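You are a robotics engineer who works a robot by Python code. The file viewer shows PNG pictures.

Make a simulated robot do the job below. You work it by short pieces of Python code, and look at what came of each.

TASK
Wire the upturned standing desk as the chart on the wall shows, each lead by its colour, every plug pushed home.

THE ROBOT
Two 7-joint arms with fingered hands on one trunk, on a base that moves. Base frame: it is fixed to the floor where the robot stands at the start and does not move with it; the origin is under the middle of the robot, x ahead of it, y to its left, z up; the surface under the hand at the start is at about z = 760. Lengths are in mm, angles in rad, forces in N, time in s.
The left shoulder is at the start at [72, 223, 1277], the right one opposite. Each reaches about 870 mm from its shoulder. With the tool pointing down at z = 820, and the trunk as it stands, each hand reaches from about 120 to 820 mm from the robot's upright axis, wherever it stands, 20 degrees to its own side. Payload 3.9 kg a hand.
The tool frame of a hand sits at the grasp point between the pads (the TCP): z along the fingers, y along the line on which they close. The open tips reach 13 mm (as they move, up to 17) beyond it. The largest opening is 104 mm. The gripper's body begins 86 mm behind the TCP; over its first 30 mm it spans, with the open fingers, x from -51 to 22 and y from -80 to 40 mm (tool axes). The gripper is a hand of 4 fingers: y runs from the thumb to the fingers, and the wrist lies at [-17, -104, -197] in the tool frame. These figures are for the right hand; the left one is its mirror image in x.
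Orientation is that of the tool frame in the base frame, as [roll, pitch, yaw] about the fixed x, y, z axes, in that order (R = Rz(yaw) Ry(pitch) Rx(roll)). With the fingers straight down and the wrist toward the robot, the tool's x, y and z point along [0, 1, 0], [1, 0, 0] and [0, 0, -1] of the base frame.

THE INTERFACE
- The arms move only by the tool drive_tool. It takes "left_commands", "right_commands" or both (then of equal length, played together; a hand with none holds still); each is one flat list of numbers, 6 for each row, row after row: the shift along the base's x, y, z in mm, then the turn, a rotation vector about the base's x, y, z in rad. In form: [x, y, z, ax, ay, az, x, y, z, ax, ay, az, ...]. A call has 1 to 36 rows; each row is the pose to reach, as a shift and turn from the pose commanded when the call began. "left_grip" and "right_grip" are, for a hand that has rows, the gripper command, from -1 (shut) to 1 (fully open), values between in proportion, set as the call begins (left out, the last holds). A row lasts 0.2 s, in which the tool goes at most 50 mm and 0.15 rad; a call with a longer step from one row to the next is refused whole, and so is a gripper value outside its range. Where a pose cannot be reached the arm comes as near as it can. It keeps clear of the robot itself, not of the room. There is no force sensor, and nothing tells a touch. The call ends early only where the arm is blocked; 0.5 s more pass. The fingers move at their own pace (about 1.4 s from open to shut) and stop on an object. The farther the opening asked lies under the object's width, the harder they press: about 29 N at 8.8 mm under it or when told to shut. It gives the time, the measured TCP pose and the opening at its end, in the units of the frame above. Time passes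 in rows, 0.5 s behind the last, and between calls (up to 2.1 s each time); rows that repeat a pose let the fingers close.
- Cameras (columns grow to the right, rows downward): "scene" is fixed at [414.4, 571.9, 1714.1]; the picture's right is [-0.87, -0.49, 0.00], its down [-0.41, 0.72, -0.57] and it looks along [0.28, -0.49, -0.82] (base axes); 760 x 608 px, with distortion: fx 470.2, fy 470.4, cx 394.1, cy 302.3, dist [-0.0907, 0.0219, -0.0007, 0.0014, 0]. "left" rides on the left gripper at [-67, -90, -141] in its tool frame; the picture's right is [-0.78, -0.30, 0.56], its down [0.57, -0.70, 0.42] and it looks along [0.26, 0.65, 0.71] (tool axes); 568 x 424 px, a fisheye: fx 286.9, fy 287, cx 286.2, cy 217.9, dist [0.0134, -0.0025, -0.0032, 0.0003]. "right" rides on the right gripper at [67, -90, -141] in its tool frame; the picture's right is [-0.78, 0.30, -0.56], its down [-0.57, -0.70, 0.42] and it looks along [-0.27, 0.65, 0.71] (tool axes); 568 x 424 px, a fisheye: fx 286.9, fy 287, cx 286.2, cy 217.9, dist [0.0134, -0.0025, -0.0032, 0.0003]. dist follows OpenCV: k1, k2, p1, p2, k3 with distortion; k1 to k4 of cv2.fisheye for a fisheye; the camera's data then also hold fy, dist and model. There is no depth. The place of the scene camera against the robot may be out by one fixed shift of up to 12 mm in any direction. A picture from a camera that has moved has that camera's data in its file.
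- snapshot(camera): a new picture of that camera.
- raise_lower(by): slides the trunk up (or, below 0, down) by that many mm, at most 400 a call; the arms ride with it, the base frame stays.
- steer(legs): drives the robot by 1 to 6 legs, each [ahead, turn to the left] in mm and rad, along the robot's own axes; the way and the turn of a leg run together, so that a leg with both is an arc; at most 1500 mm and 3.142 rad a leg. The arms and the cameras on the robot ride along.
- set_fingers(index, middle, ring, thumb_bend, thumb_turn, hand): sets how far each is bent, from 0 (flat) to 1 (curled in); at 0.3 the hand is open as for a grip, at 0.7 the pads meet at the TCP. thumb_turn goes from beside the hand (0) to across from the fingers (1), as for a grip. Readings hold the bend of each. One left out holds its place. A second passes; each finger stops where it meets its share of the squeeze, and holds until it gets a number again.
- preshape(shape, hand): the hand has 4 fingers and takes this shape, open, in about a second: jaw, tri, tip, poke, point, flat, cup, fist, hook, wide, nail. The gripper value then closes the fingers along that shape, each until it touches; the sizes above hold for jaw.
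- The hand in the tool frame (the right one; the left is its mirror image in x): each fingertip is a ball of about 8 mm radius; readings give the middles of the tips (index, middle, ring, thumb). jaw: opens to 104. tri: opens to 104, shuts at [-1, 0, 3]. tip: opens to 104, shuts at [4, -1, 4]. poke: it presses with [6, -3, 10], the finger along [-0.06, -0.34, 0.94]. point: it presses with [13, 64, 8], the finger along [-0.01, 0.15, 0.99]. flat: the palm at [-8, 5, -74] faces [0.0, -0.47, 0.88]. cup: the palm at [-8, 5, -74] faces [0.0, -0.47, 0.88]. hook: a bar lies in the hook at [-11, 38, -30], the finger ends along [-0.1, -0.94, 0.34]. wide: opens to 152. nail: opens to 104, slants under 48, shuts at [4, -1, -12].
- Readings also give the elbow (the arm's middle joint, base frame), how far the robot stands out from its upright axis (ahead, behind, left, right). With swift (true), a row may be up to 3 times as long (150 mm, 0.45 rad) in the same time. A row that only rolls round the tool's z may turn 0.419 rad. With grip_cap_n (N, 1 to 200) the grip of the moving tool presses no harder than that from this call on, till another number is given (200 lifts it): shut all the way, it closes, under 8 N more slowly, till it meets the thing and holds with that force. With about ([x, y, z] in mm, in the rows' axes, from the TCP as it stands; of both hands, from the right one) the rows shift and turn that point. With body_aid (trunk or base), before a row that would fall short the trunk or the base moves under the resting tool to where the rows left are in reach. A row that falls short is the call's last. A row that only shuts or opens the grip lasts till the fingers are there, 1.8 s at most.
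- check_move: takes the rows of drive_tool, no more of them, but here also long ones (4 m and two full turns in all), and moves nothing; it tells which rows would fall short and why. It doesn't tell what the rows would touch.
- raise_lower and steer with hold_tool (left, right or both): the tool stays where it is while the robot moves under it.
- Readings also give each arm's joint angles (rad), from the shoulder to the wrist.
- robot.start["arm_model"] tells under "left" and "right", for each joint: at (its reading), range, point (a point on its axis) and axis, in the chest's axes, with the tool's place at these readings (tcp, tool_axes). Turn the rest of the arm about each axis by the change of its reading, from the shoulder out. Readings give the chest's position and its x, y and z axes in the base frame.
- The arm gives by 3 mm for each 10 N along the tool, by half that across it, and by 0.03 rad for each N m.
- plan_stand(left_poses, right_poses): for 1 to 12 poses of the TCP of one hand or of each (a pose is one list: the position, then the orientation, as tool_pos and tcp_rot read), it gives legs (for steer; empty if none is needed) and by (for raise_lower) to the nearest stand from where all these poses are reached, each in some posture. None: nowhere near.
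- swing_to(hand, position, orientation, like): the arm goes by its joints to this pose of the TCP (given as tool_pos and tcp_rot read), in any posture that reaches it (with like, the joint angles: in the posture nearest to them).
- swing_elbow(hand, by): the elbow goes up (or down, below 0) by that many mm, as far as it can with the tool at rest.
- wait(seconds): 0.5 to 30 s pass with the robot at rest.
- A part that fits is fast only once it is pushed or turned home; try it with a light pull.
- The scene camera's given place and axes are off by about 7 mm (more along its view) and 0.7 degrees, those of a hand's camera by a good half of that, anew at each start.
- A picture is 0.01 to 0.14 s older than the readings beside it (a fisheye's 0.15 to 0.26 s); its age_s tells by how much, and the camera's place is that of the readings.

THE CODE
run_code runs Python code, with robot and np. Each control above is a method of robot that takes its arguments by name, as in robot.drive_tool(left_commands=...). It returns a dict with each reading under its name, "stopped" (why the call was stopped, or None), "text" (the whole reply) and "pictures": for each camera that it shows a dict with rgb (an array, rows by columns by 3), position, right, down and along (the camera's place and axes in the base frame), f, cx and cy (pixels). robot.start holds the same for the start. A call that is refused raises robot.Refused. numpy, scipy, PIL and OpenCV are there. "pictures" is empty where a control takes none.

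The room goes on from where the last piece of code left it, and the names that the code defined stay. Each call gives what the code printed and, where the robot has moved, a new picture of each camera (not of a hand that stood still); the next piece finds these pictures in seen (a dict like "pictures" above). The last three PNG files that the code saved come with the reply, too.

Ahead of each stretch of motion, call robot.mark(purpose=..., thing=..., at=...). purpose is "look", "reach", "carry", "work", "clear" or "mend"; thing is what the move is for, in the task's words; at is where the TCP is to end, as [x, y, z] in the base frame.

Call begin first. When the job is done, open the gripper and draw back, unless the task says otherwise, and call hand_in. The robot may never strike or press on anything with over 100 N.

Request:
begin()

```text
The code runs in /workdir/runs/start0.
time: 0.0
left_tool_pos: [440.4, 275.6, 1082.4]
left_tcp_rot: [3.141, 0.001, 1.572]
left_opening: 103.6
left_shape: jaw
left_bend: [0.3, 0.3, 0.3, 0.3, 0.98]
left_fingertips: [[-12.2, 58.8, 2.3], [10.7, 60.2, 3.9], [35.3, 60.2, -0.3], [0.2, -59.8, 0.8]]
left_joint angles: [0.112, 0.145, 0.051, 2.508, 0.141, -1.969, 0.113]
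left_elbow: [131.5, 267.7, 994.9]
right_tool_pos: [502.7, -96.0, 1013.8]
right_tcp_rot: [3.142, 0.001, 1.572]
right_opening: 103.4
right_shape: jaw
right_bend: [0.3, 0.3, 0.3, 0.3, 0.98]
right_fingertips: [[12.1, 58.9, 3.2], [-11.4, 60.8, 4.0], [-34.9, 59.0, 0.1], [0.1, -60.0, 1.1]]
right_joint angles: [0.234, 0.225, -0.552, 2.185, -0.07, -1.731, 0.639]
right_elbow: [165.3, -267.6, 1009.2]
trunk travel left (down, up): [-730.0, 210.0]
robot x, y, heading: [-0.1, -0.2, 0.0]
stands out: [580.0, 235.0, 330.0, 339.0]
chest position: [0.3, 0.5, 1276.6]
chest axes: [[1.0, 0.0, -0.0001], [0.0, 1.0, 0.0], [0.0001, 0.0, 1.0]]
at 0 s; pictures: scene, right, left
```

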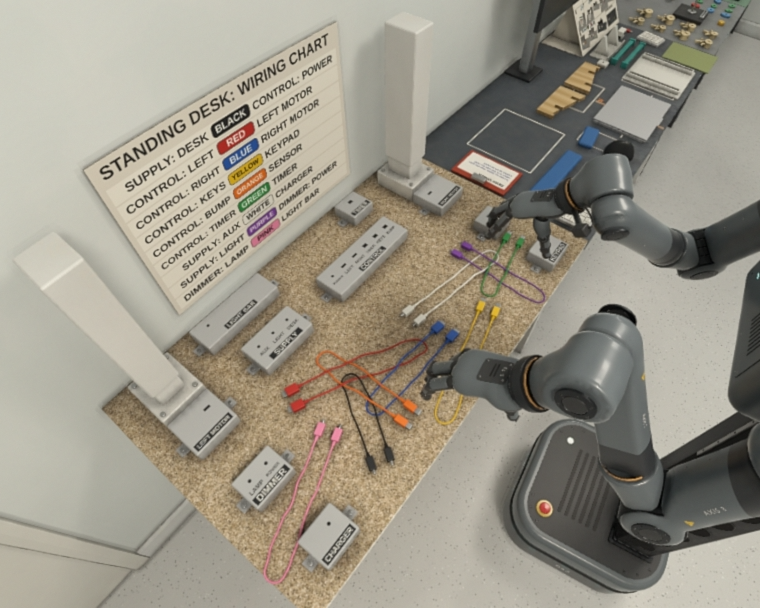

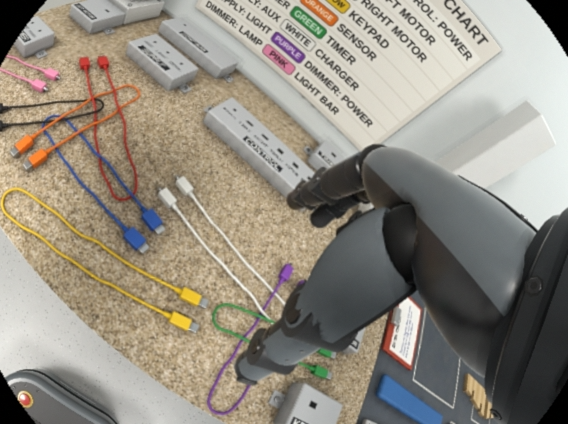

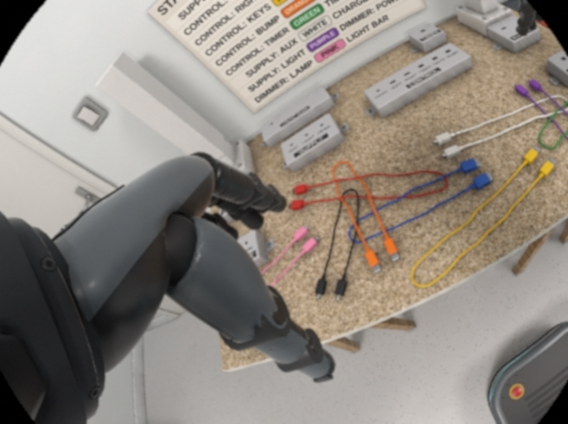

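```python
import numpy as np, cv2, json, time
from PIL import Image
print(robot.start.keys())
for k,v in robot.start['pictures'].items():
    print(k,{a:(b if a!='rgb' else b.shape) for a,b in v.items()})
print(robot.start['arm_model'])
def crop(pic,x0,y0,x1,y1,s=4,name='c.png'):
    im=Image.fromarray(pic['rgb']).crop((x0,y0,x1,y1)).resize(((x1-x0)*s,(y1-y0)*s),Image.LANCZOS); im.save(name)
P=robot.start['pictures']
crop(P['scene'],70,10,370,330,4,'a.png')
crop(P['scene'],150,260,470,600,4,'b.png')
crop(P['scene'],300,140,600,440,4,'c.png')
```

```text
dict_keys(['stopped', 'text', 'time', 'left_tool_pos', 'left_tcp_rot', 'left_opening', 'left_shape', 'left_bend', 'left_fingertips', 'left_joint angles', 'left_elbow', 'right_tool_pos', 'right_tcp_rot', 'right_opening', 'right_shape', 'right_bend', 'right_fingertips', 'right_joint angles', 'right_elbow', 'trunk travel left (down, up)', 'robot x, y, heading', 'stands out', 'chest position', 'chest axes', 'pictures', 'arm_model'])
scene {'position': array([ 414.4,  571.9, 1714.1]), 'right': array([-0.8697, -0.4936,  0.    ]), 'down': array([-0.4062,  0.7156, -0.5682]), 'along': array([ 0.2805, -0.4942, -0.8229]), 'f': 470.2, 'cx': 394.1, 'cy': 302.3, 'fy': 470.4, 'dist': array([-0.0907,  0.0219, -0.0007,  0.0014,  0.    ]), 'model': 'radial', 'age_s': 0.137, 'rgb': (608, 760, 3)}
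right {'position': array([ 412.4,  -29.6, 1155.8]), 'right': array([ 0.2964, -0.7762,  0.5564]), 'down': array([-0.703 , -0.5717, -0.423 ]), 'along': array([ 0.6465, -0.2658, -0.7152]), 'f': 286.9, 'cx': 286.2, 'cy': 217.9, 'fy': 287.0, 'dist': array([ 0.0134, -0.0025, -0.0032,  0.0003]), 'model': 'fisheye', 'age_s': 0.198, 'rgb': (424, 568, 3)}
left {'position': array([ 348.5,  208.8, 1224.1]), 'right': array([-0.2965, -0.7759, -0.5568]), 'down': array([-0.7021,  0.5724, -0.4238]), 'along': array([ 0.6475,  0.2652, -0.7145]), 'f': 286.9, 'cx': 286.2, 'cy': 217.9, 'fy': 287.0, 'dist': array([ 0.0134, -0.0025, -0.0032,  0.0003]), 'model': 'fisheye', 'age_s': 0.177, 'rgb': (424, 568, 3)}
{'left': {'at': [0.1117, 0.14416, 0.05009, 2.50874, 0.14224, -1.96803, 0.11362], 'range': [[-1.15192, 2.96706], [-0.40143, 2.56563], [-2.56563, 2.56563], [0.03491, 2.51327], [-2.86234, 2.86234], [-2.00713, 2.00713], [-3.00197, 3.00197]], 'point': [[69.8, 153.5, 0.1], [72.1, 223.0, 0.2], [81.7, 235.3, -85.1], [133.6, 264.5, -280.9], [213.8, 256.0, -201.6], [334.9, 292.9, 2.0], [368.0, 292.9, -41.9]], 'axis': [[0.0, -0.9553, -0.2956], [0.9938, -0.0329, 0.1065], [-0.1102, -0.1419, 0.9837], [0.0325, -0.9897, -0.1391], [-0.4987, 0.1046, -0.8605], [-0.0906, -0.9935, -0.0682], [-0.602, 0.0, 0.7985]], 'slides': [False, False, False, False, False, False, False], 'tcp': [439.4, 276.1, -194.5], 'tool_axes': [[0.0001, 1.0, 0.0], [1.0, -0.0001, 0.0002], [0.0002, 0.0, -1.0]]}, 'right': {'at': [0.2337, 0.22585, -0.551, 2.18515, -0.07016, -1.73172, 0.63914], 'range': [[-1.15192, 2.96706], [-0.40143, 2.56563], [-2.56563, 2.56563], [0.03491, 2.51327], [-2.86234, 2.86234], [-2.00713, 2.00713], [-3.00197, 3.00197]], 'point': [[69.8, -153.6, 0.1], [74.6, -222.9, 0.6], [94.6, -241.7, -81.7], [165.8, -268.4, -271.6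], [244.1, -199.7, -227.6], [397.8, -112.7, -65.4], [430.9, -112.7, -109.4]], 'axis': [[0.0, -0.9554, 0.2955], [-0.9728, -0.0684, -0.2213], [0.231, -0.2159, -0.9487], [0.5239, -0.7941, 0.3082], [0.5368, 0.5887, 0.6044], [0.4762, -0.8027, 0.359], [0.6015, -0.0005, -0.7989]], 'slides': [False, False, False, False, False, False, False], 'tcp': [502.1, -96.0, -262.0], 'tool_axes': [[0.0005, 1.0, -0.0002], [1.0, -0.0005, -0.0004], [-0.0004, -0.0002, -1.0]]}}
at 0 s; pictures: a.png, b.png, c.png
```

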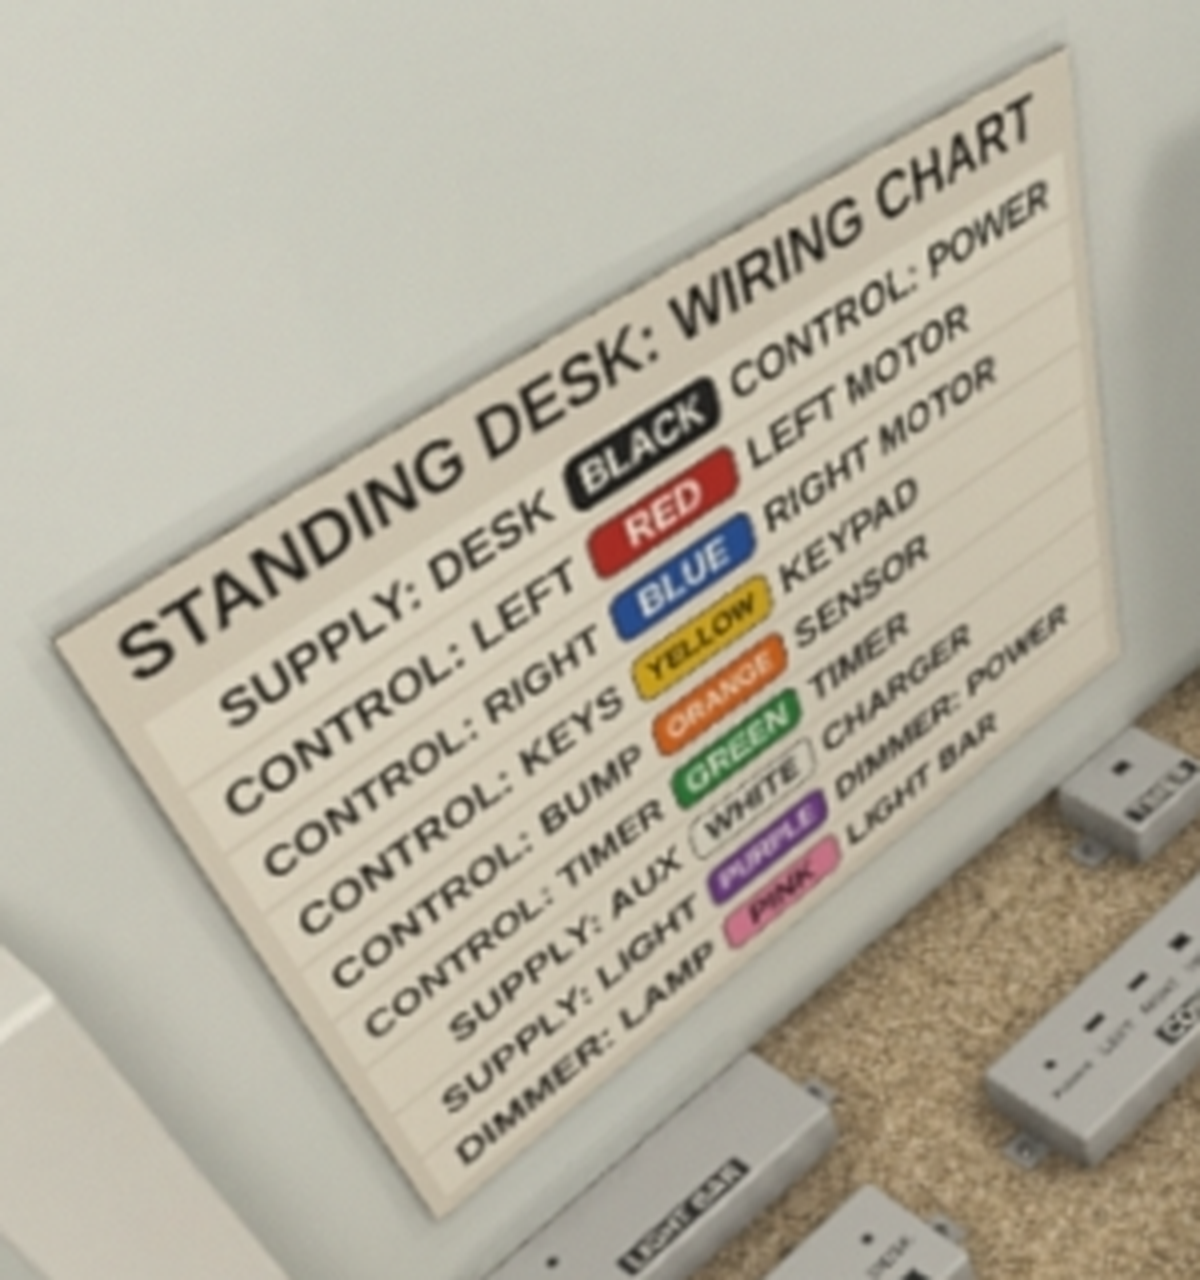

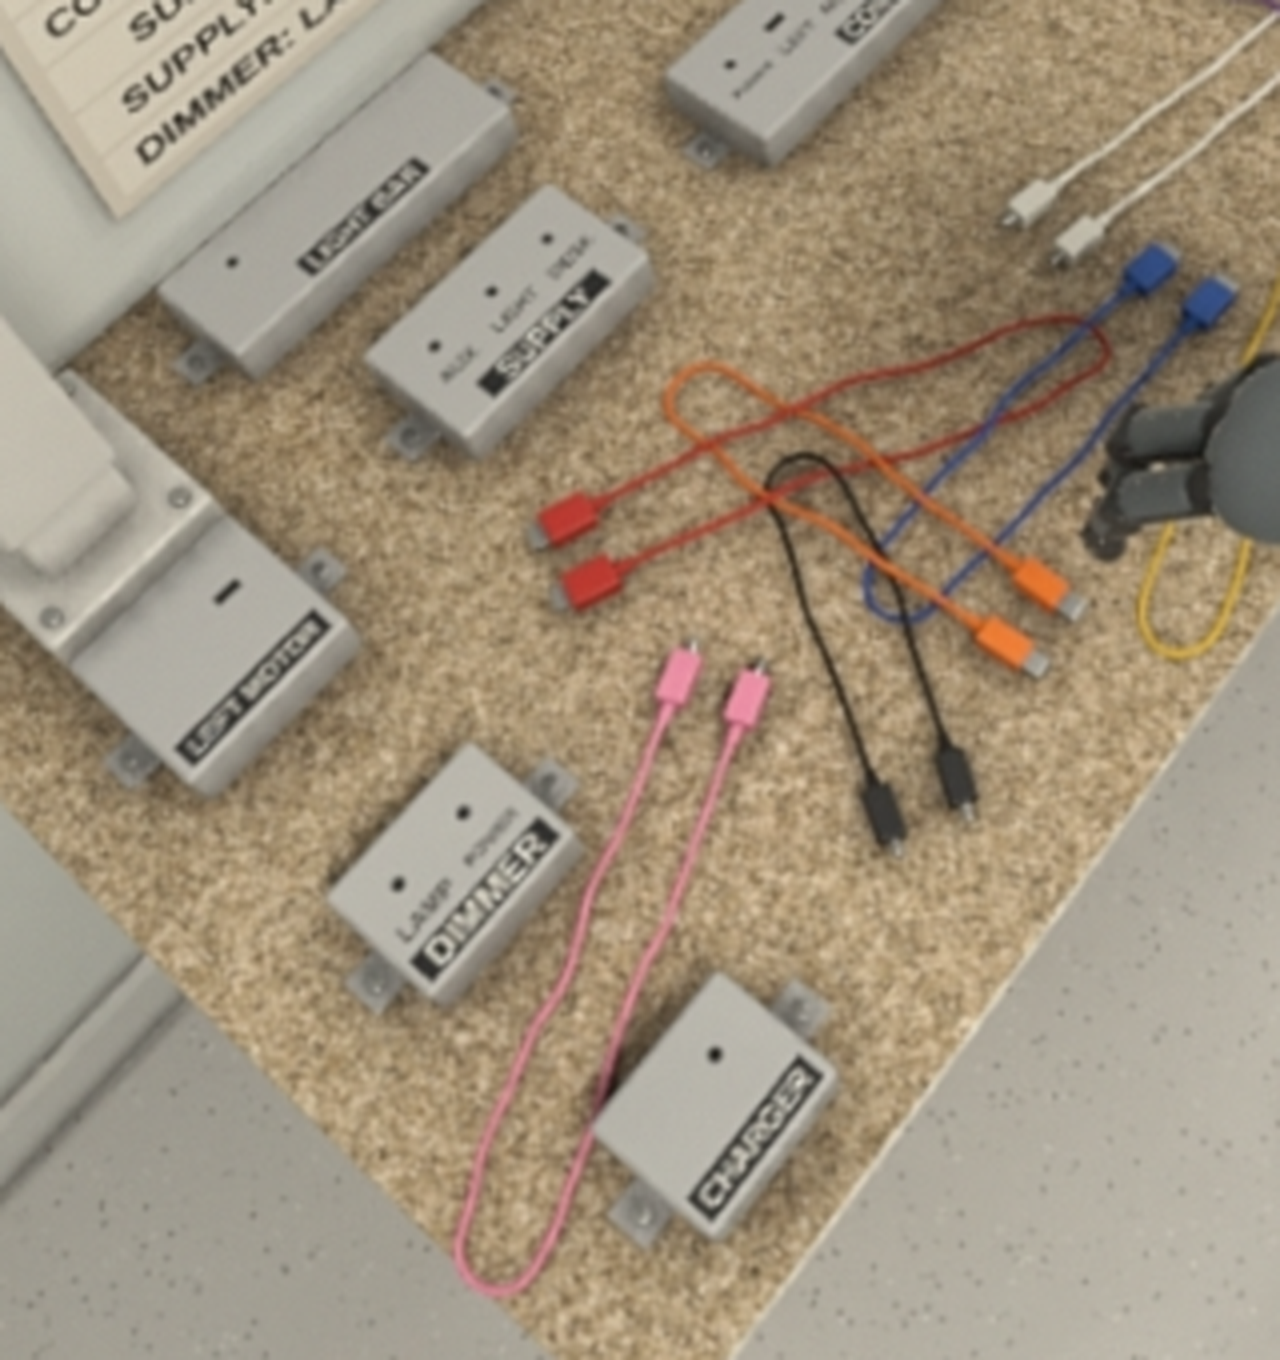

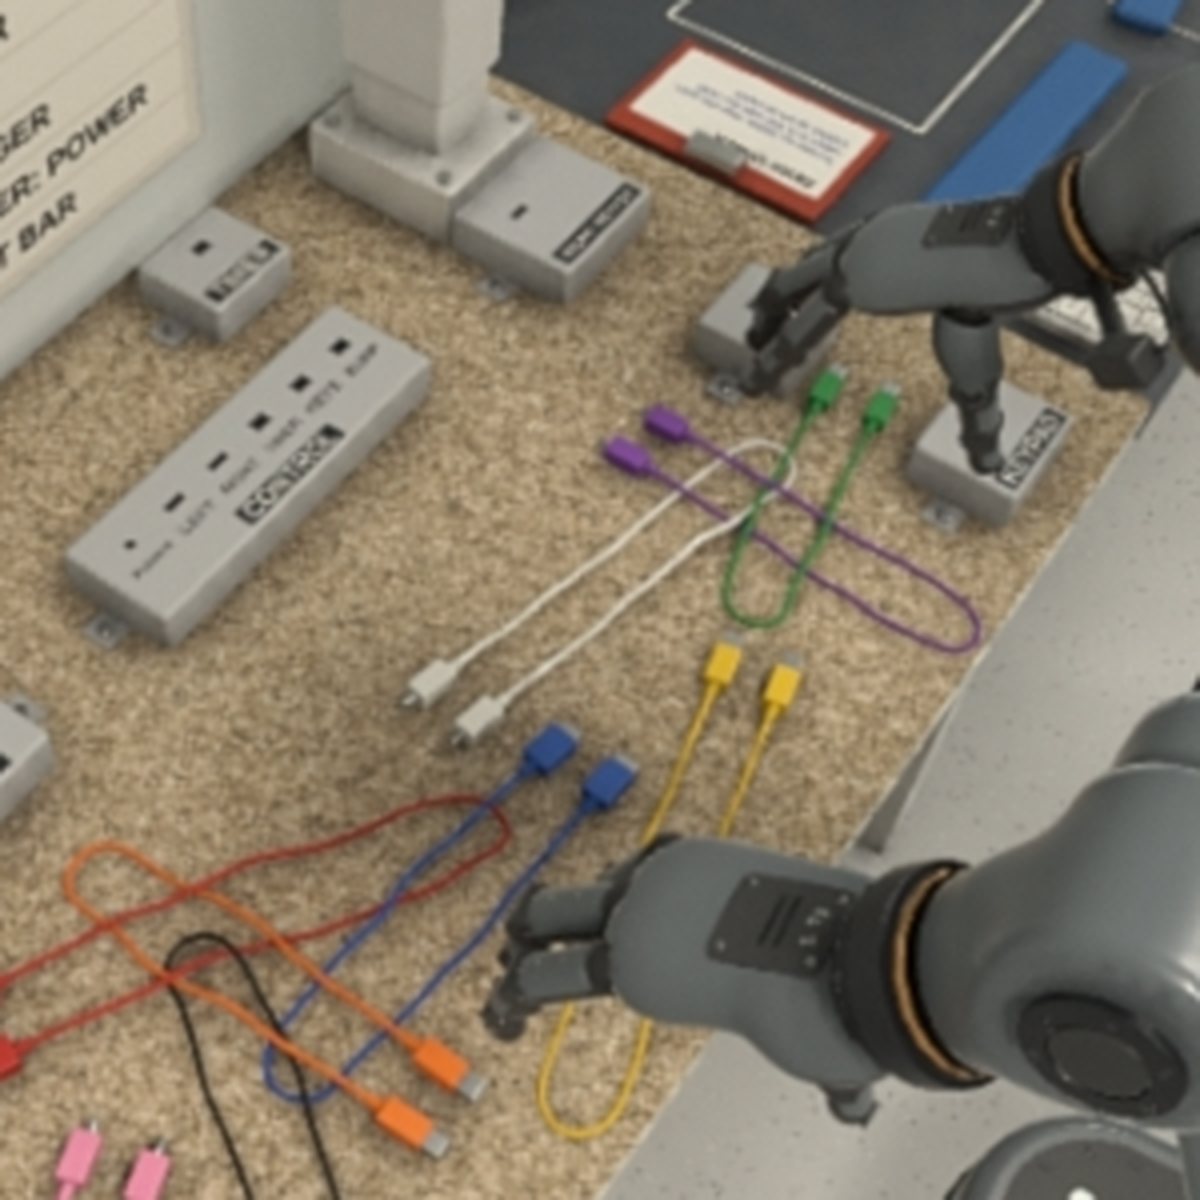

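```python
from scipy.spatial.transform import Rotation as Rot
from scipy.optimize import least_squares
np.set_printoptions(precision=3,suppress=True,linewidth=160)
def camR(p): return np.array([p['right'],p['down'],p['along']],float)
def proj(p,X):
    X=np.asarray(X,float); sh=X.shape[:-1]; X=X.reshape(-1,3)
    c=(X-p['position'])@camR(p).T
    d=p['dist']
    if p['model']=='fisheye':
        r=np.hypot(c[:,0],c[:,1]); th=np.arctan2(r,c[:,2])
        td=th*(1+d[0]*th**2+d[1]*th**4+d[2]*th**6+d[3]*th**8)
        s=td/np.maximum(r,1e-9); x=c[:,0]*s; y=c[:,1]*s
    else:
        a=c[:,0]/c[:,2]; b=c[:,1]/c[:,2]; r2=a*a+b*b
        k=1+d[0]*r2+d[1]*r2**2+d[4]*r2**3
        x=a*k+2*d[2]*a*b+d[3]*(r2+2*a*a); y=b*k+d[2]*(r2+2*b*b)+2*d[3]*a*b
    return np.stack([p['f']*x+p['cx'],p['fy']*y+p['cy']],-1).reshape(sh+(2,))
def ray(p,uv):
    u,v=uv; x=(u-p['cx'])/p['f']; y=(v-p['cy'])/p['fy']; d=p['dist']
    if p['model']=='fisheye':
        td=np.hypot(x,y); th=td
        for _ in range(20): th=td/(1+d[0]*th**2+d[1]*th**4+d[2]*th**6+d[3]*th**8)
        c=np.array([x/max(td,1e-9)*np.sin(th),y/max(td,1e-9)*np.sin(th),np.cos(th)])
    else:
        a,b=x,y
        for _ in range(30):
            r2=a*a+b*b; k=1+d[0]*r2+d[1]*r2**2+d[4]*r2**3
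            a,b=(x-2*d[2]*a*b-d[3]*(r2+2*a*a))/k,(y-d[2]*(r2+2*b*b)-2*d[3]*a*b)/k
        c=np.array([a,b,1.]); c/=np.linalg.norm(c)
    r=np.linalg.solve(camR(p),c); return r/np.linalg.norm(r)
def onz(p,uv,z):
    r=ray(p,uv); return p['position']+r*(z-p['position'][2])/r[2]
def tri(obs):
    A=np.zeros((3,3)); b=np.zeros(3)
    for p,uv in obs:
        r=ray(p,uv); M=np.eye(3)-np.outer(r,r); A+=M; b+=M@p['position']
    X=np.linalg.solve(A,b); return X,[np.round(proj(p,X)-uv,1) for p,uv in obs]
def ortho(p,x0,x1,y0,y1,z,s=1.0,grid=50,name=None):
    # up = +x, left = +y
    xs=np.arange(x1,x0,-1/s); ys=np.arange(y1,y0,-1/s)
    X,Y=np.meshgrid(xs,ys,indexing='ij')
    uv=proj(p,np.stack([X,Y,np.full_like(X,z)],-1)).astype(np.float32)
    im=cv2.remap(p['rgb'],uv[...,0],uv[...,1],cv2.INTER_CUBIC)
    if grid:
        im=im.copy()
        for x in np.arange(np.ceil(x0/grid)*grid,x1,grid):
            r=int(round((x1-x)*s)); cv2.line(im,(0,r),(12,r),(0,255,255),1); cv2.putText(im,str(int(x)),(14,r+4),0,0.4,(0,255,255),1)
            for y in np.arange(np.ceil(y0/grid)*grid,y1,grid):
                c=int(round((y1-y)*s)); cv2.drawMarker(im,(c,r),(0,255,255),cv2.MARKER_CROSS,5,1)
        for y in np.arange(np.ceil(y0/grid)*grid,y1,grid):
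            c=int(round((y1-y)*s)); cv2.putText(im,str(int(y)),(c-12,12),0,0.4,(0,255,255),1)
    if name: Image.fromarray(im).save(name)
    return im
for k,n in (('scene','a'),('left','b'),('right','c')):
    ortho(P[k],300,1000,-650,750,765,1.1,name=n+'.png')
```

```text
at 0 s; pictures: a.png, b.png, c.png
```

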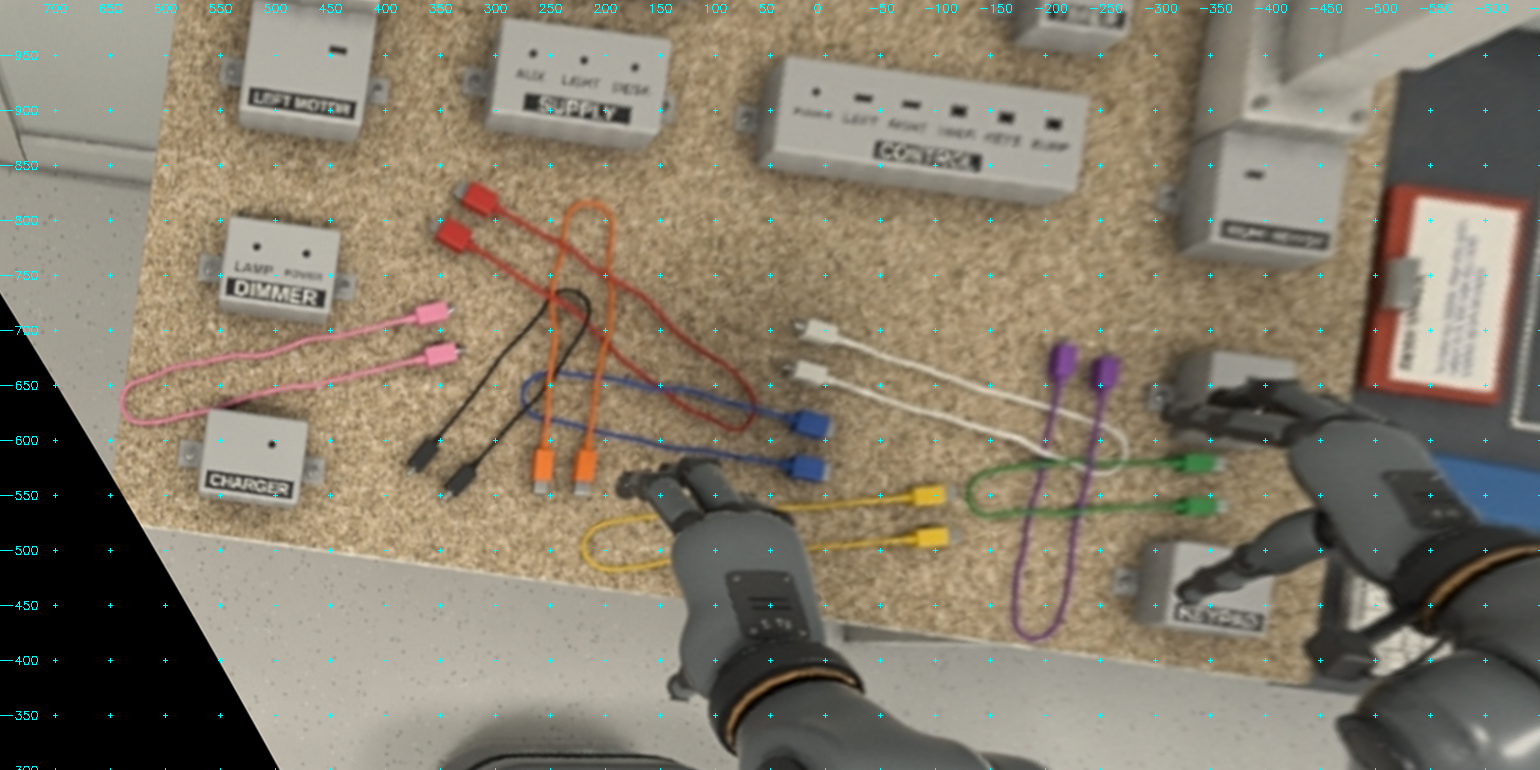

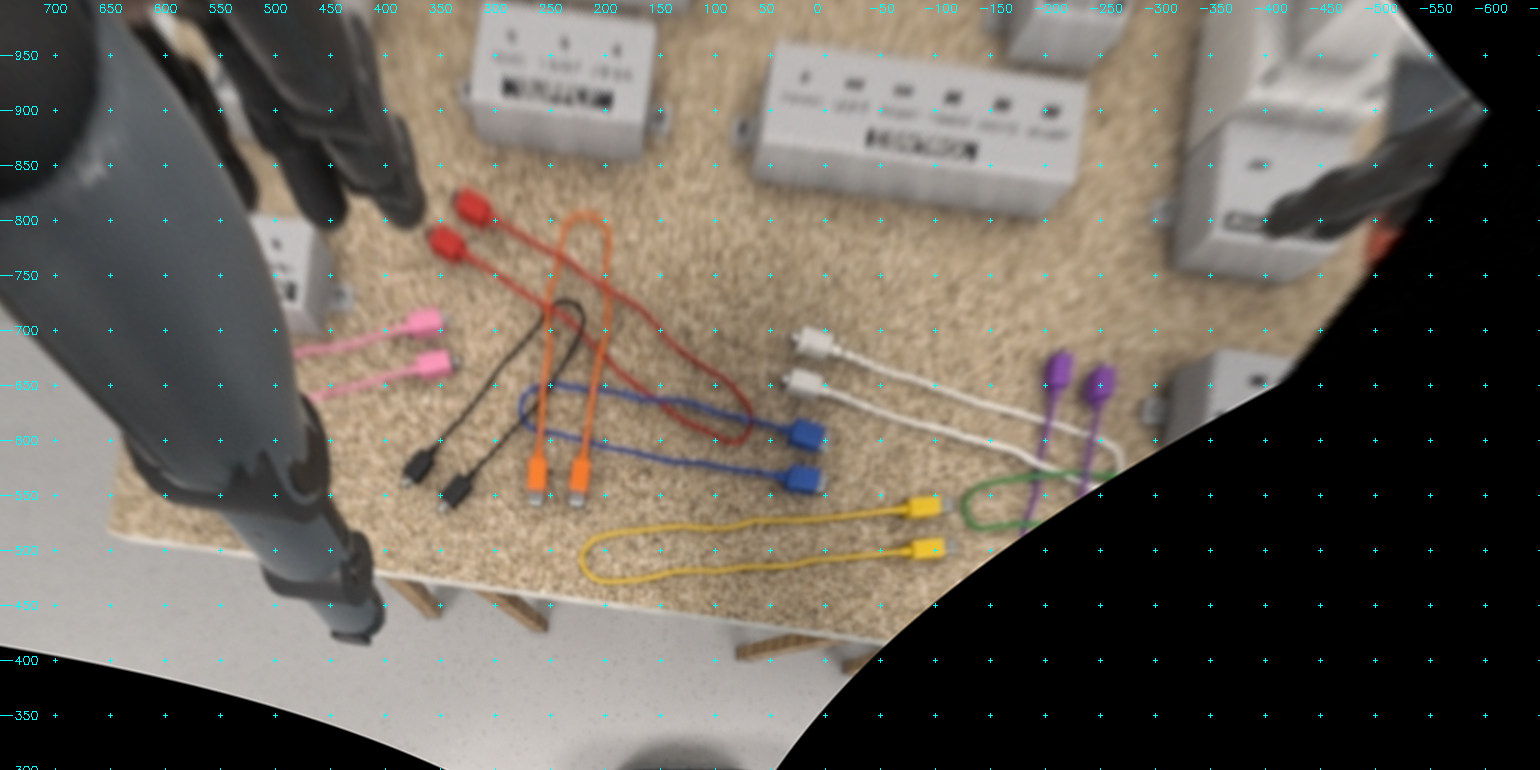

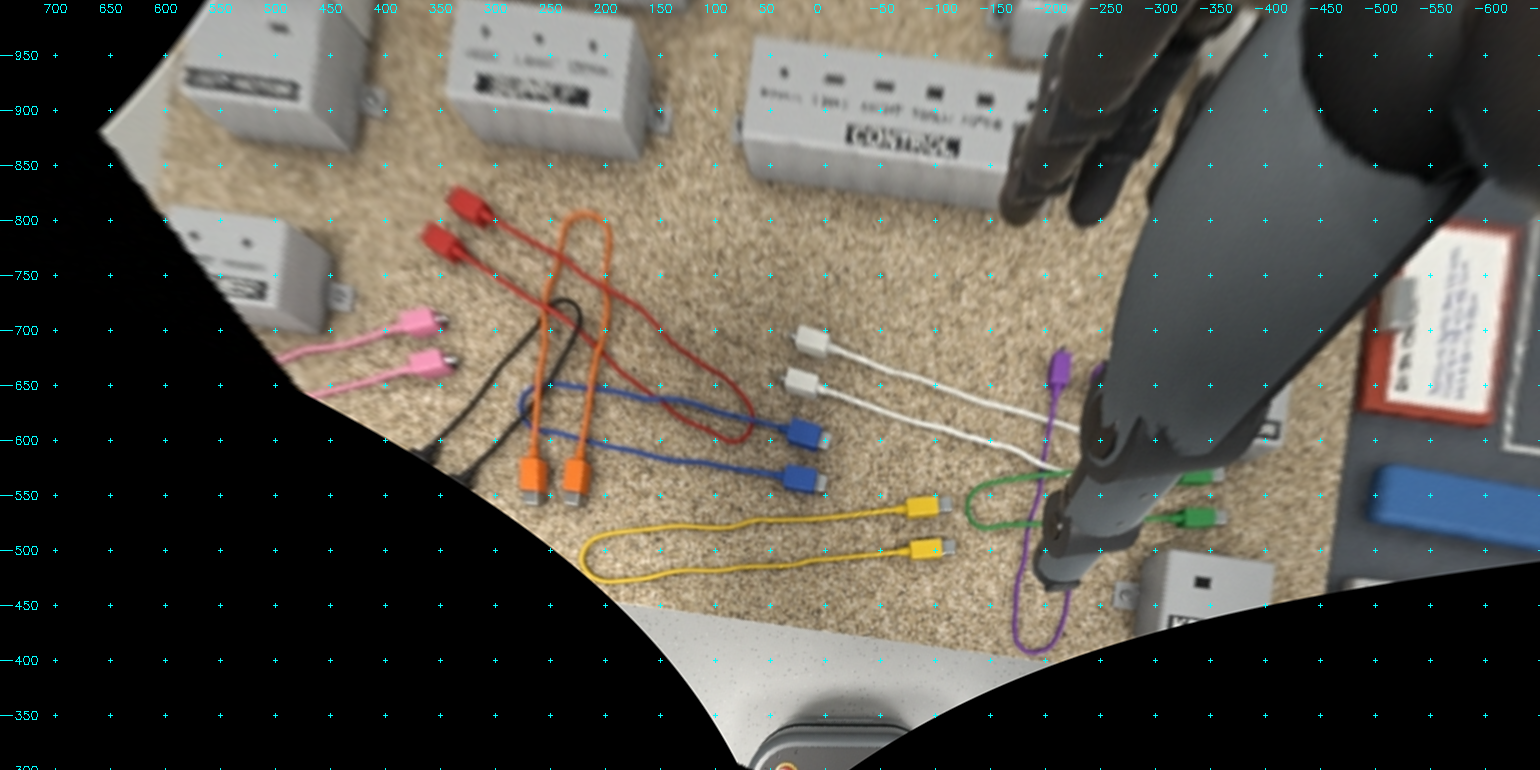

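```python
crop(P['right'],0,0,284,240,5,'a.png')
crop(P['right'],110,160,370,424,5,'b.png')
crop(P['left'],230,0,568,310,4,'c.png')
```

```text
at 0 s; pictures: a.png, b.png, c.png
```

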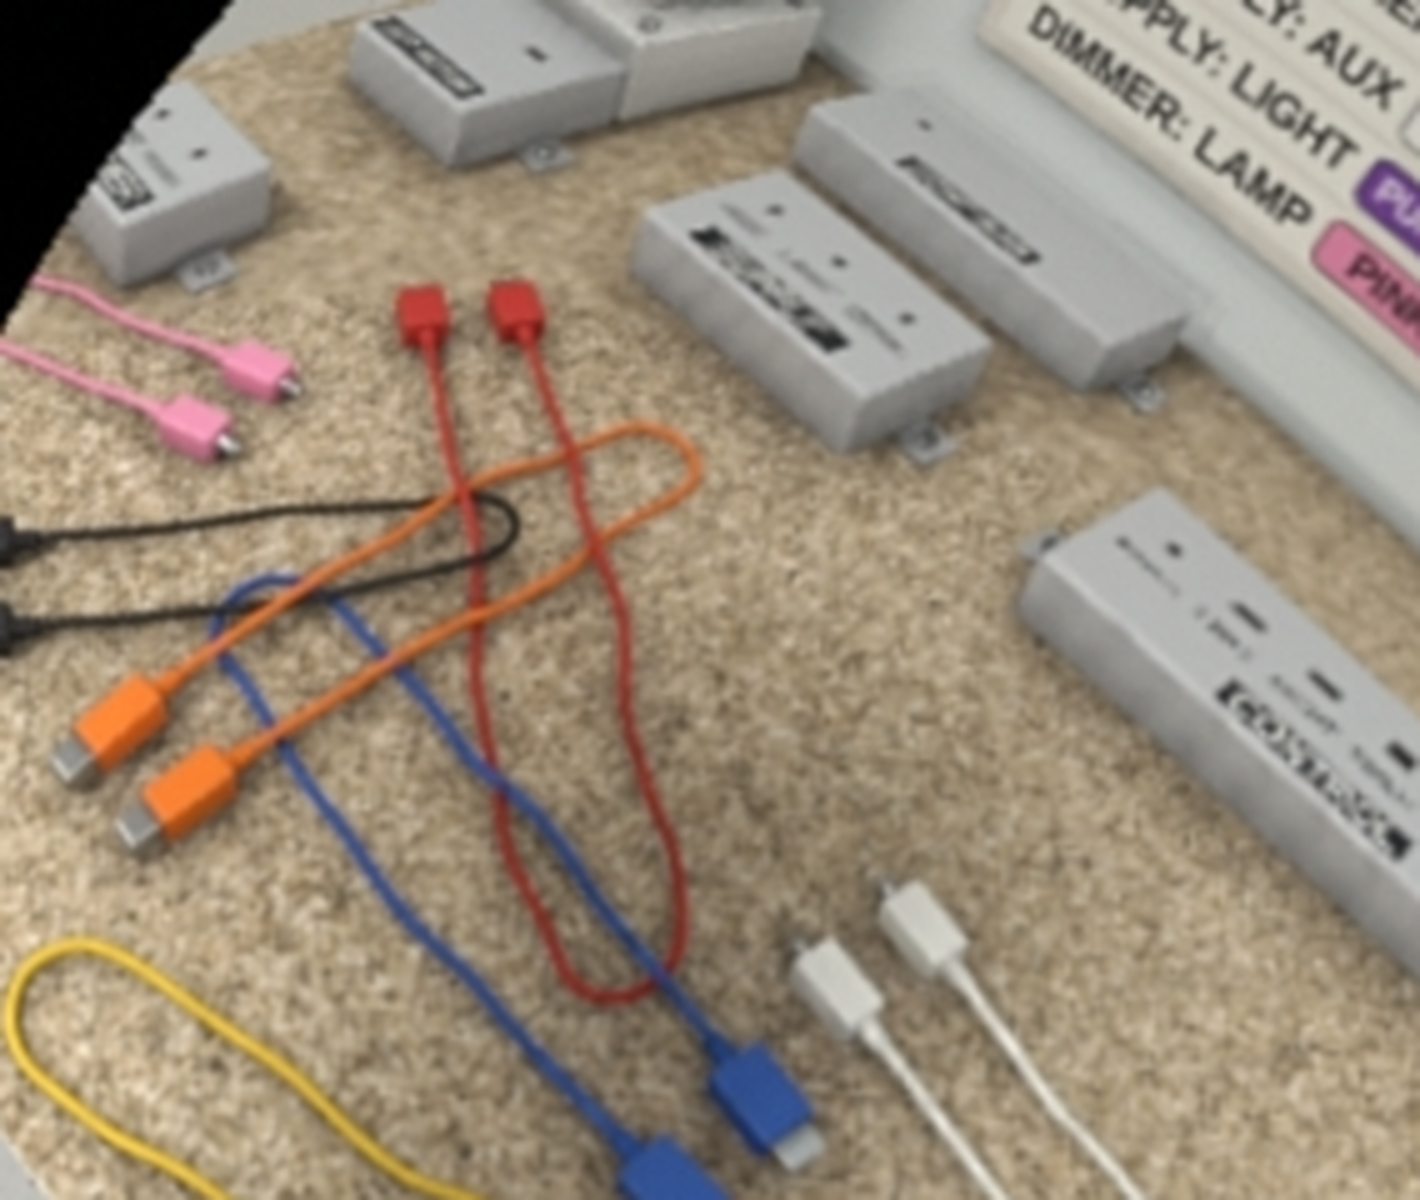

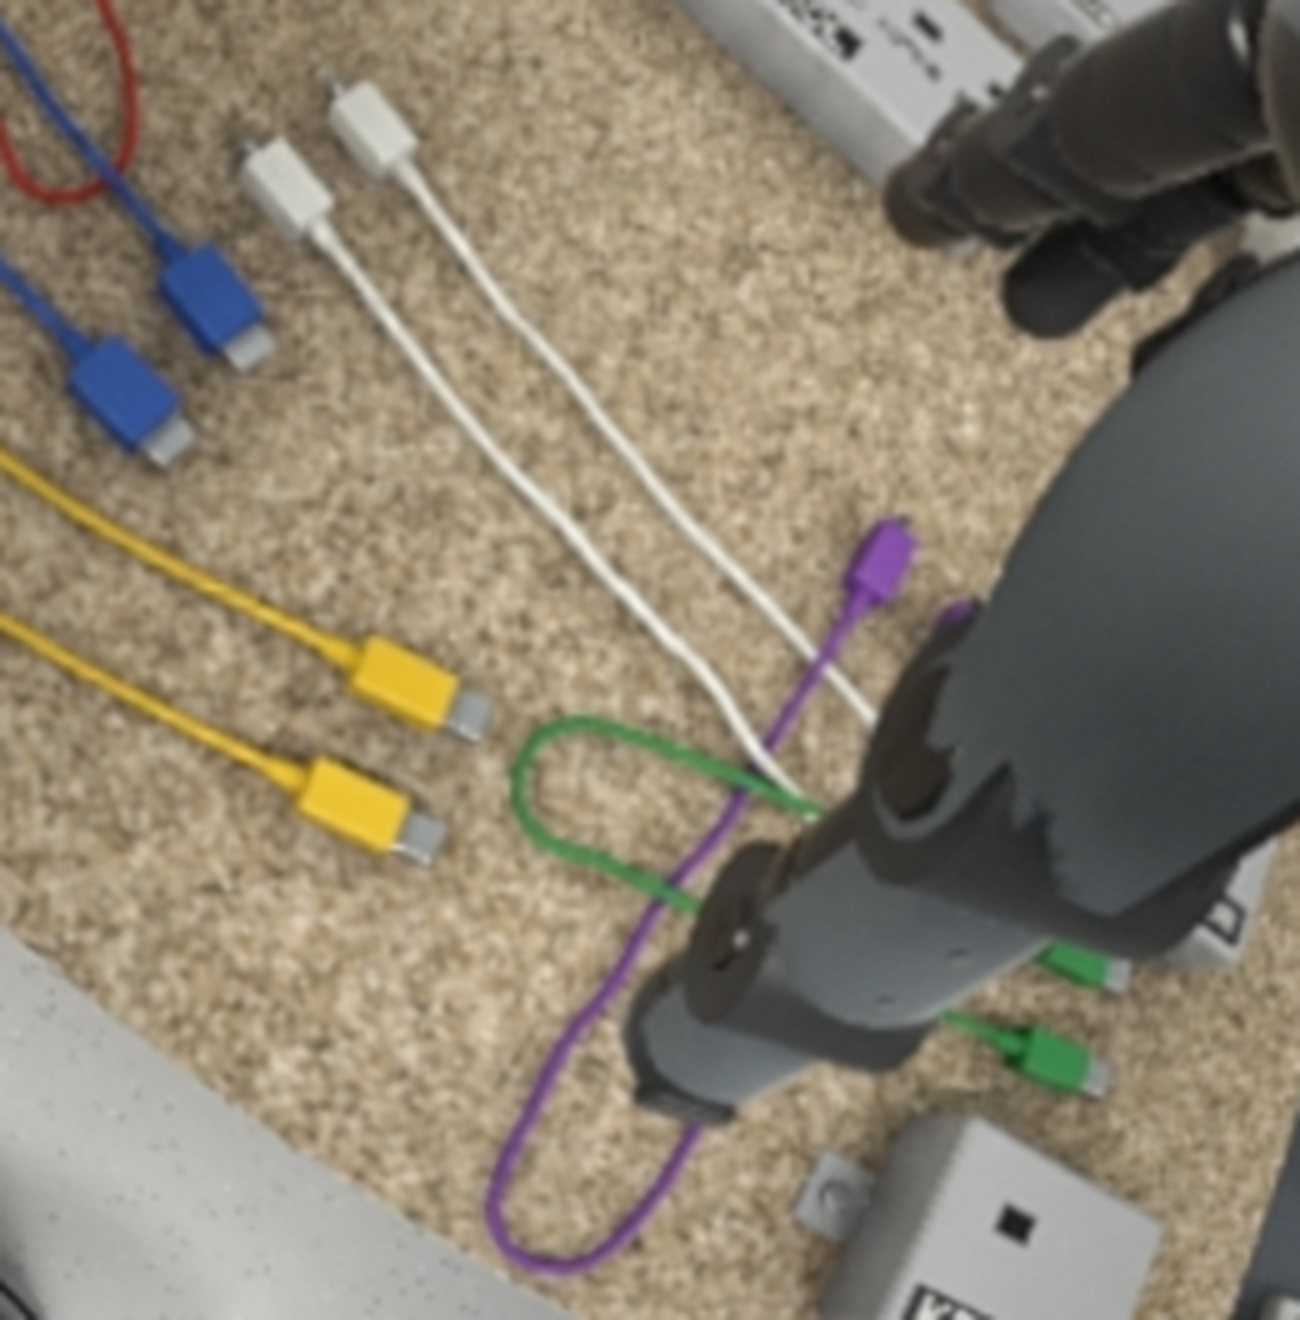

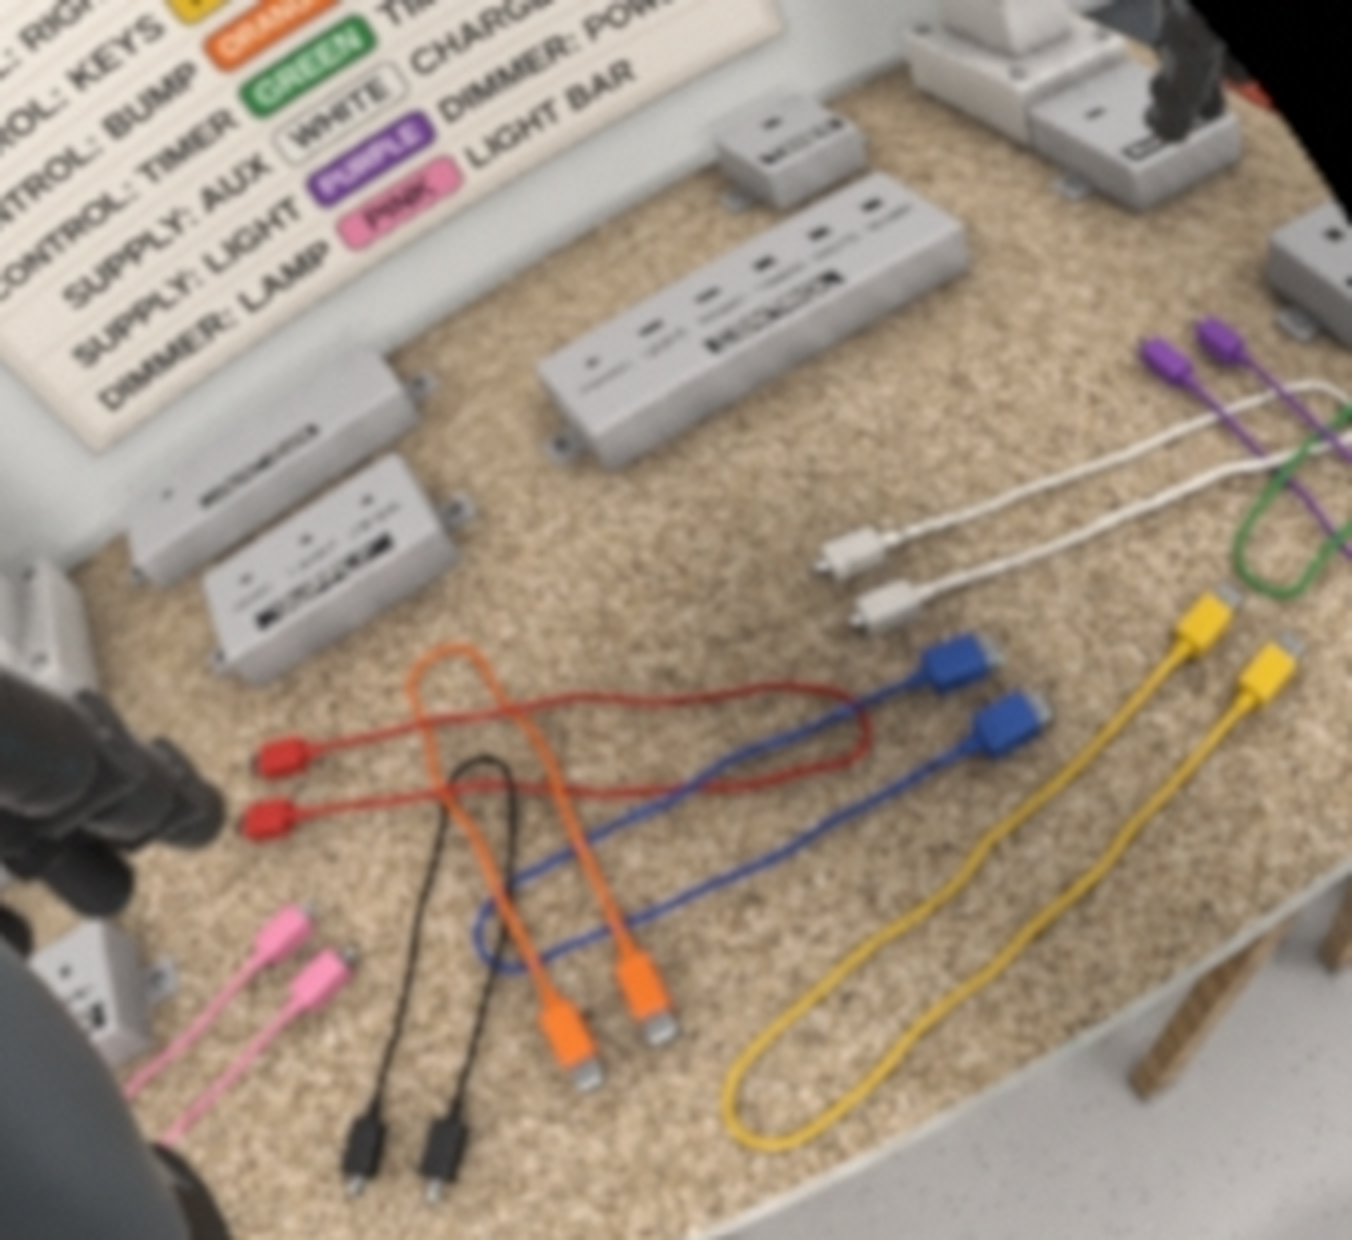

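```python
def cr(x0,y0,s,u,v): return np.array([x0+(u+0.5)/s-0.5,y0+(v+0.5)/s-0.5])
Sb=lambda u,v: cr(150,260,4,u,v); Sc=lambda u,v: cr(300,140,4,u,v)
Ra=lambda u,v: cr(0,0,5,u,v); Rb=lambda u,v: cr(110,160,5,u,v); Lc=lambda u,v: cr(230,0,4,u,v)
obs0={
'c_power':dict(scene=Sc(130,544),right=Ra(1173,549),left=Lc(592,361)),
'c_left':dict(scene=Sc(174,502),right=Ra(1247,617),left=Lc(650,328)),
'c_right':dict(scene=Sc(217,461),right=Ra(1324,685),left=Lc(707,295)),
'c_timer':dict(scene=Sc(259,422),right=Ra(1400,755),left=Lc(764,263)),
'c_keys':dict(scene=Sc(300,383),right=Rb(927,26),left=Lc(819,233)),
'c_bump':dict(scene=Sc(339,346),left=Lc(872,204)),
's_aux':dict(scene=Sb(434,346),right=Ra(775,209),left=Lc(246,579)),
's_light':dict(scene=Sb(491,291),right=Ra(838,261),left=Lc(306,539)),
's_desk':dict(scene=Sb(546,238),right=Ra(906,318),left=Lc(366,499)),
'lightbar':dict(scene=Sb(232,262),right=Ra(923,125),left=Lc(167,494)),
'lmotor':dict(scene=Sb(227,591),right=Ra(535,53)),
'd_lamp':dict(scene=Sb(398,884),right=Ra(163,113)),
'd_power':dict(scene=Sb(463,812),right=Ra(198,152),left=Lc(65,971)),
'timer':dict(scene=Sc(201,247),left=Lc(772,123)),
'rmotor':dict(scene=Sc(519,212),left=Lc(1095,113)),
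'charger':dict(scene=Sb(714,1054)),
'keypad':dict(right=Rb(1015,1225)),
'sensor':dict(left=Lc(1334,234)),
}
S0={}
for k,o in obs0.items():
    if len(o)>1:
        X,e=tri([(P[c],uv) for c,uv in o.items()]); print(k,X,e, [ (c,onz(P[c],uv,795)[:2].round(1)) for c,uv in o.items()])
    else:
        c,uv=list(o.items())[0]; X=onz(P[c],uv,795); print(k,X)
    S0[k]=X
print('trestle',onz(P['left'],Lc(1145,1095),0),onz(P['left'],Lc(1335,968),0),onz(P['left'],(412,325),0),onz(P['left'],(358,347),0))
for uv in [(512,520),(530,560),(620,590),(668,560),(560,420),(530,450)]:
    print(uv,onz(P['scene'],uv,200),onz(P['scene'],uv,280))
```

```text
c_power [896.628  29.973 795.039] [array([0.5, 1.8]), array([1.5, 0.2]), array([-0.8, -0.7])] [('scene', array([900.9,  26. ])), ('right', array([894.2,  32.7])), ('left', array([892.8,  30.2]))]
c_left [892.004 -12.109 793.494] [array([0.4, 1.8]), array([1.6, 0.3]), array([-0.8, -0.7])] [('scene', array([895.4, -15.6])), ('right', array([887.5,  -9.3])), ('left', array([886.2, -10.8]))]
c_right [887.179 -54.47  792.943] [array([0.3, 1.7]), array([1.4, 0.4]), array([-0.8, -0.8])] [('scene', array([889.9, -57.4])), ('right', array([882.6, -51.5])), ('left', array([880.6, -52.5]))]
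c_timer [881.847 -97.047 792.245] [array([0.4, 1.5]), array([1.4, 0.5]), array([-0.9, -0.6])] [('scene', array([883.9, -98.8])), ('right', array([876.9, -93.5])), ('left', array([874.6, -94.9]))]
c_keys [ 877.035 -140.336  791.285] [array([0.3, 1.4]), array([1.2, 0.6]), array([-0.9, -0.7])] [('scene', array([ 878.3, -141.3])), ('right', array([ 871.5, -136.2])), ('left', array([ 868.4, -136.8]))]
c_bump [ 879.139 -192.316  781.946] [array([-0.2,  0.3]), array([ 0.2, -0.3])] [('scene', array([ 872.8, -182.9])), ('left', array([ 862.8, -179.1]))]
s_aux [928.491 279.712 797.135] [array([0.8, 2.2]), array([1.3, 0.1]), array([-0.6, -1. ])] [('scene', array([934.8, 275.5])), ('right', array([929.1, 283.4])), ('left', array([926.4, 280.1]))]
s_light [922.564 234.968 797.17 ] [array([0.8, 2.2]), array([1.5, 0.1]), array([-0.7, -0.9])] [('scene', array([928.9, 230.5])), ('right', array([922.8, 238.6])), ('left', array([920.8, 235. ]))]
s_desk [917.354 190.321 796.709] [array([0.6, 2.1]), array([ 1.5, -0.1]), array([-0.5, -0.8])] [('scene', array([923.1, 185.7])), ('right', array([916.4, 193.1])), ('left', array([915.9, 190.6]))]
lightbar [1067.123  296.03   797.704] [array([0.5, 2.2]), array([ 1.2, -0.1]), array([-0.3, -0.7])] [('scene', array([1074.3,  291.3])), ('right', array([1067.8,  299.6])), ('left', array([1067.5,  296.9]))]
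lmotor [929.858 449.934 800.876] [array([0.9, 2. ]), array([ 1.7, -0.8])] [('scene', array([937.8, 446.9])), ('right', array([931.8, 456.9]))]
d_lamp [758.105 520.402 800.367] [array([1.3, 1.9]), array([ 1.7, -1. ])] [('scene', array([764.6, 518.6])), ('right', array([757.9, 527.7]))]
d_power [751.016 477.87  798.861] [array([1.7, 2.8]), array([ 1.4, -0.4]), array([-0.5, -1.4])] [('scene', array([758.7, 474.8])), ('right', array([751.5, 484.5])), ('left', array([750.3, 479.9]))]
timer [1010.771 -223.645  785.901] [array([-0.3,  0.5]), array([ 0.2, -0.4])] [('scene', array([1005.3, -217.8])), ('left', array([ 995.8, -212.6]))]
rmotor [ 834.885 -375.935  778.893] [array([ 0., -0.]), array([-0.,  0.])] [('scene', array([ 827.6, -359.5])), ('left', array([ 817.3, -354.9]))]
charger [590.92  505.395 795.   ]
keypad [ 465.975 -318.858  795.   ]
sensor [ 634.068 -354.263  795.   ]
trestle [ 492.115 -138.23     0.   ] [ 456.481 -397.626    0.   ] [566.683 338.121   0.   ] [599.629 589.474   0.   ]
(512, 520) [226.621 182.257 200.   ] [236.543 202.845 280.   ]
(530, 560) [137.462 260.369 200.   ] [152.095 276.829 280.   ]
(620, 590) [-121.039  212.694  200.   ] [-92.749 231.674 280.   ]
(668, 560) [-227.662   68.45   200.   ] [-193.737   95.05   280.   ]
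(560, 420) [ 203.907 -193.339  200.   ] [ 215.029 -152.906  280.   ]
(530, 450) [257.033 -47.123 200.   ] [265.347 -14.416 280.   ]
at 0 s; pictures: none, as the robot has not moved
```

```python
AM=robot.start['arm_model']
def rotm(a,t):
    K=np.array([[0,-a[2],a[1]],[a[2],0,-a[0]],[-a[1],a[0],0]]); return np.eye(3)+np.sin(t)*K+(1-np.cos(t))*K@K
class Arm:
    def __init__(s,h):
        m=AM[h]; s.h=h; s.q0=np.array(m['at']); s.rng=np.array(m['range']); s.pt=np.array(m['point']); s.ax=np.array(m['axis']); s.ax/=np.linalg.norm(s.ax,axis=1)[:,None]
        s.tcp=np.array(m['tcp']); s.R0=Rot.from_matrix(np.array(m['tool_axes']).T).as_matrix()
    def fk(s,q,full=False):
        R=np.eye(3); t=np.zeros(3); pts=[]; axs=[]
        for i in range(7):
            pts.append(R@s.pt[i]+t); axs.append(R@s.ax[i])
            Ri=rotm(s.ax[i],q[i]-s.q0[i]); t=R@(s.pt[i]-Ri@s.pt[i])+t; R=R@Ri
        p=R@s.tcp+t; Rt=R@s.R0
        return (p,Rt,np.array(pts),np.array(axs)) if full else (p,Rt)
    def ik(s,p,R,q,it=60,mid=0.0,marg=0.03):
        q=np.array(q,float); lo=s.rng[:,0]+marg; hi=s.rng[:,1]-marg; q=np.clip(q,lo,hi)
        for k in range(it):
            pp,RR,pts,axs=s.fk(q,True)
            e=np.r_[(p-pp)/300,Rot.from_matrix(R@RR.T).as_rotvec()]
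            if np.linalg.norm(e)<3e-4 and (mid==0 or k>25): break
            J=np.vstack([np.cross(axs,pp-pts).T/300,axs.T])
            act=np.ones(7)
            for _ in range(3):
                Ja=J*act; Ji=Ja.T@np.linalg.inv(Ja@Ja.T+2e-3*np.eye(6)); dq=Ji@e
                if mid and k<it-12:
                    u=(q-(lo+hi)/2)/((hi-lo)/2); g=-mid*u**5*act; dq+=g-Ji@(Ja@g)
                bad=((q+dq<lo)&(q<=lo+1e-6))|((q+dq>hi)&(q>=hi-1e-6))
                if not (bad&(act>0)).any(): break
                act[bad]=0
            n=np.abs(dq).max()
            if n>0.4: dq*=0.4/n
            q=np.clip(q+dq,lo,hi)
        pp,RR=s.fk(q)
        return q,np.linalg.norm(p-pp),np.linalg.norm(Rot.from_matrix(R@RR.T).as_rotvec())
ARM={h:Arm(h) for h in ('left','right')}
a=ARM['right']
p,R,pts,axs=a.fk(a.q0,True)
print((pts-p)@R, axs@R)
p,R,pts,axs=a.fk(np.zeros(7),True); print(pts,axs,p)
print(np.linalg.norm(np.diff(pts,axis=0),axis=1))
```

```text
[[ -57.869 -432.376 -261.916]
 [-127.166 -427.541 -262.404]
 [-145.94  -407.499 -180.108]
 [-172.566 -336.21     9.769]
 [-103.836 -257.962  -34.276]
 [ -16.791 -104.37  -196.555]
 [ -16.766  -71.253 -152.568]] [[-0.955  0.    -0.295]
 [-0.069 -0.973  0.222]
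 [-0.216  0.231  0.949]
 [-0.794  0.524 -0.308]
 [ 0.589  0.536 -0.605]
 [-0.803  0.476 -0.359]
 [-0.     0.602  0.799]]
[[  69.8   -153.6      0.1  ]
 [  69.838 -223.068    0.057]
 [  69.801 -223.134  -86.699]
 [  99.664 -223.092 -289.067]
 [  69.831 -223.108 -398.138]
 [  69.9   -284.664 -629.897]
 [  69.904 -284.623 -684.957]] [[ 0.    -0.955  0.295]
 [-1.     0.    -0.   ]
 [ 0.     0.    -1.   ]
 [-0.    -1.    -0.   ]
 [ 0.     0.    -1.   ]
 [ 0.    -1.    -0.   ]
 [ 0.     0.    -1.   ]] [  35.012 -267.83  -849.686]
[ 69.468  86.757 204.559 113.078 239.795  55.06 ]
at 0 s; pictures: none, as the robot has not moved
```

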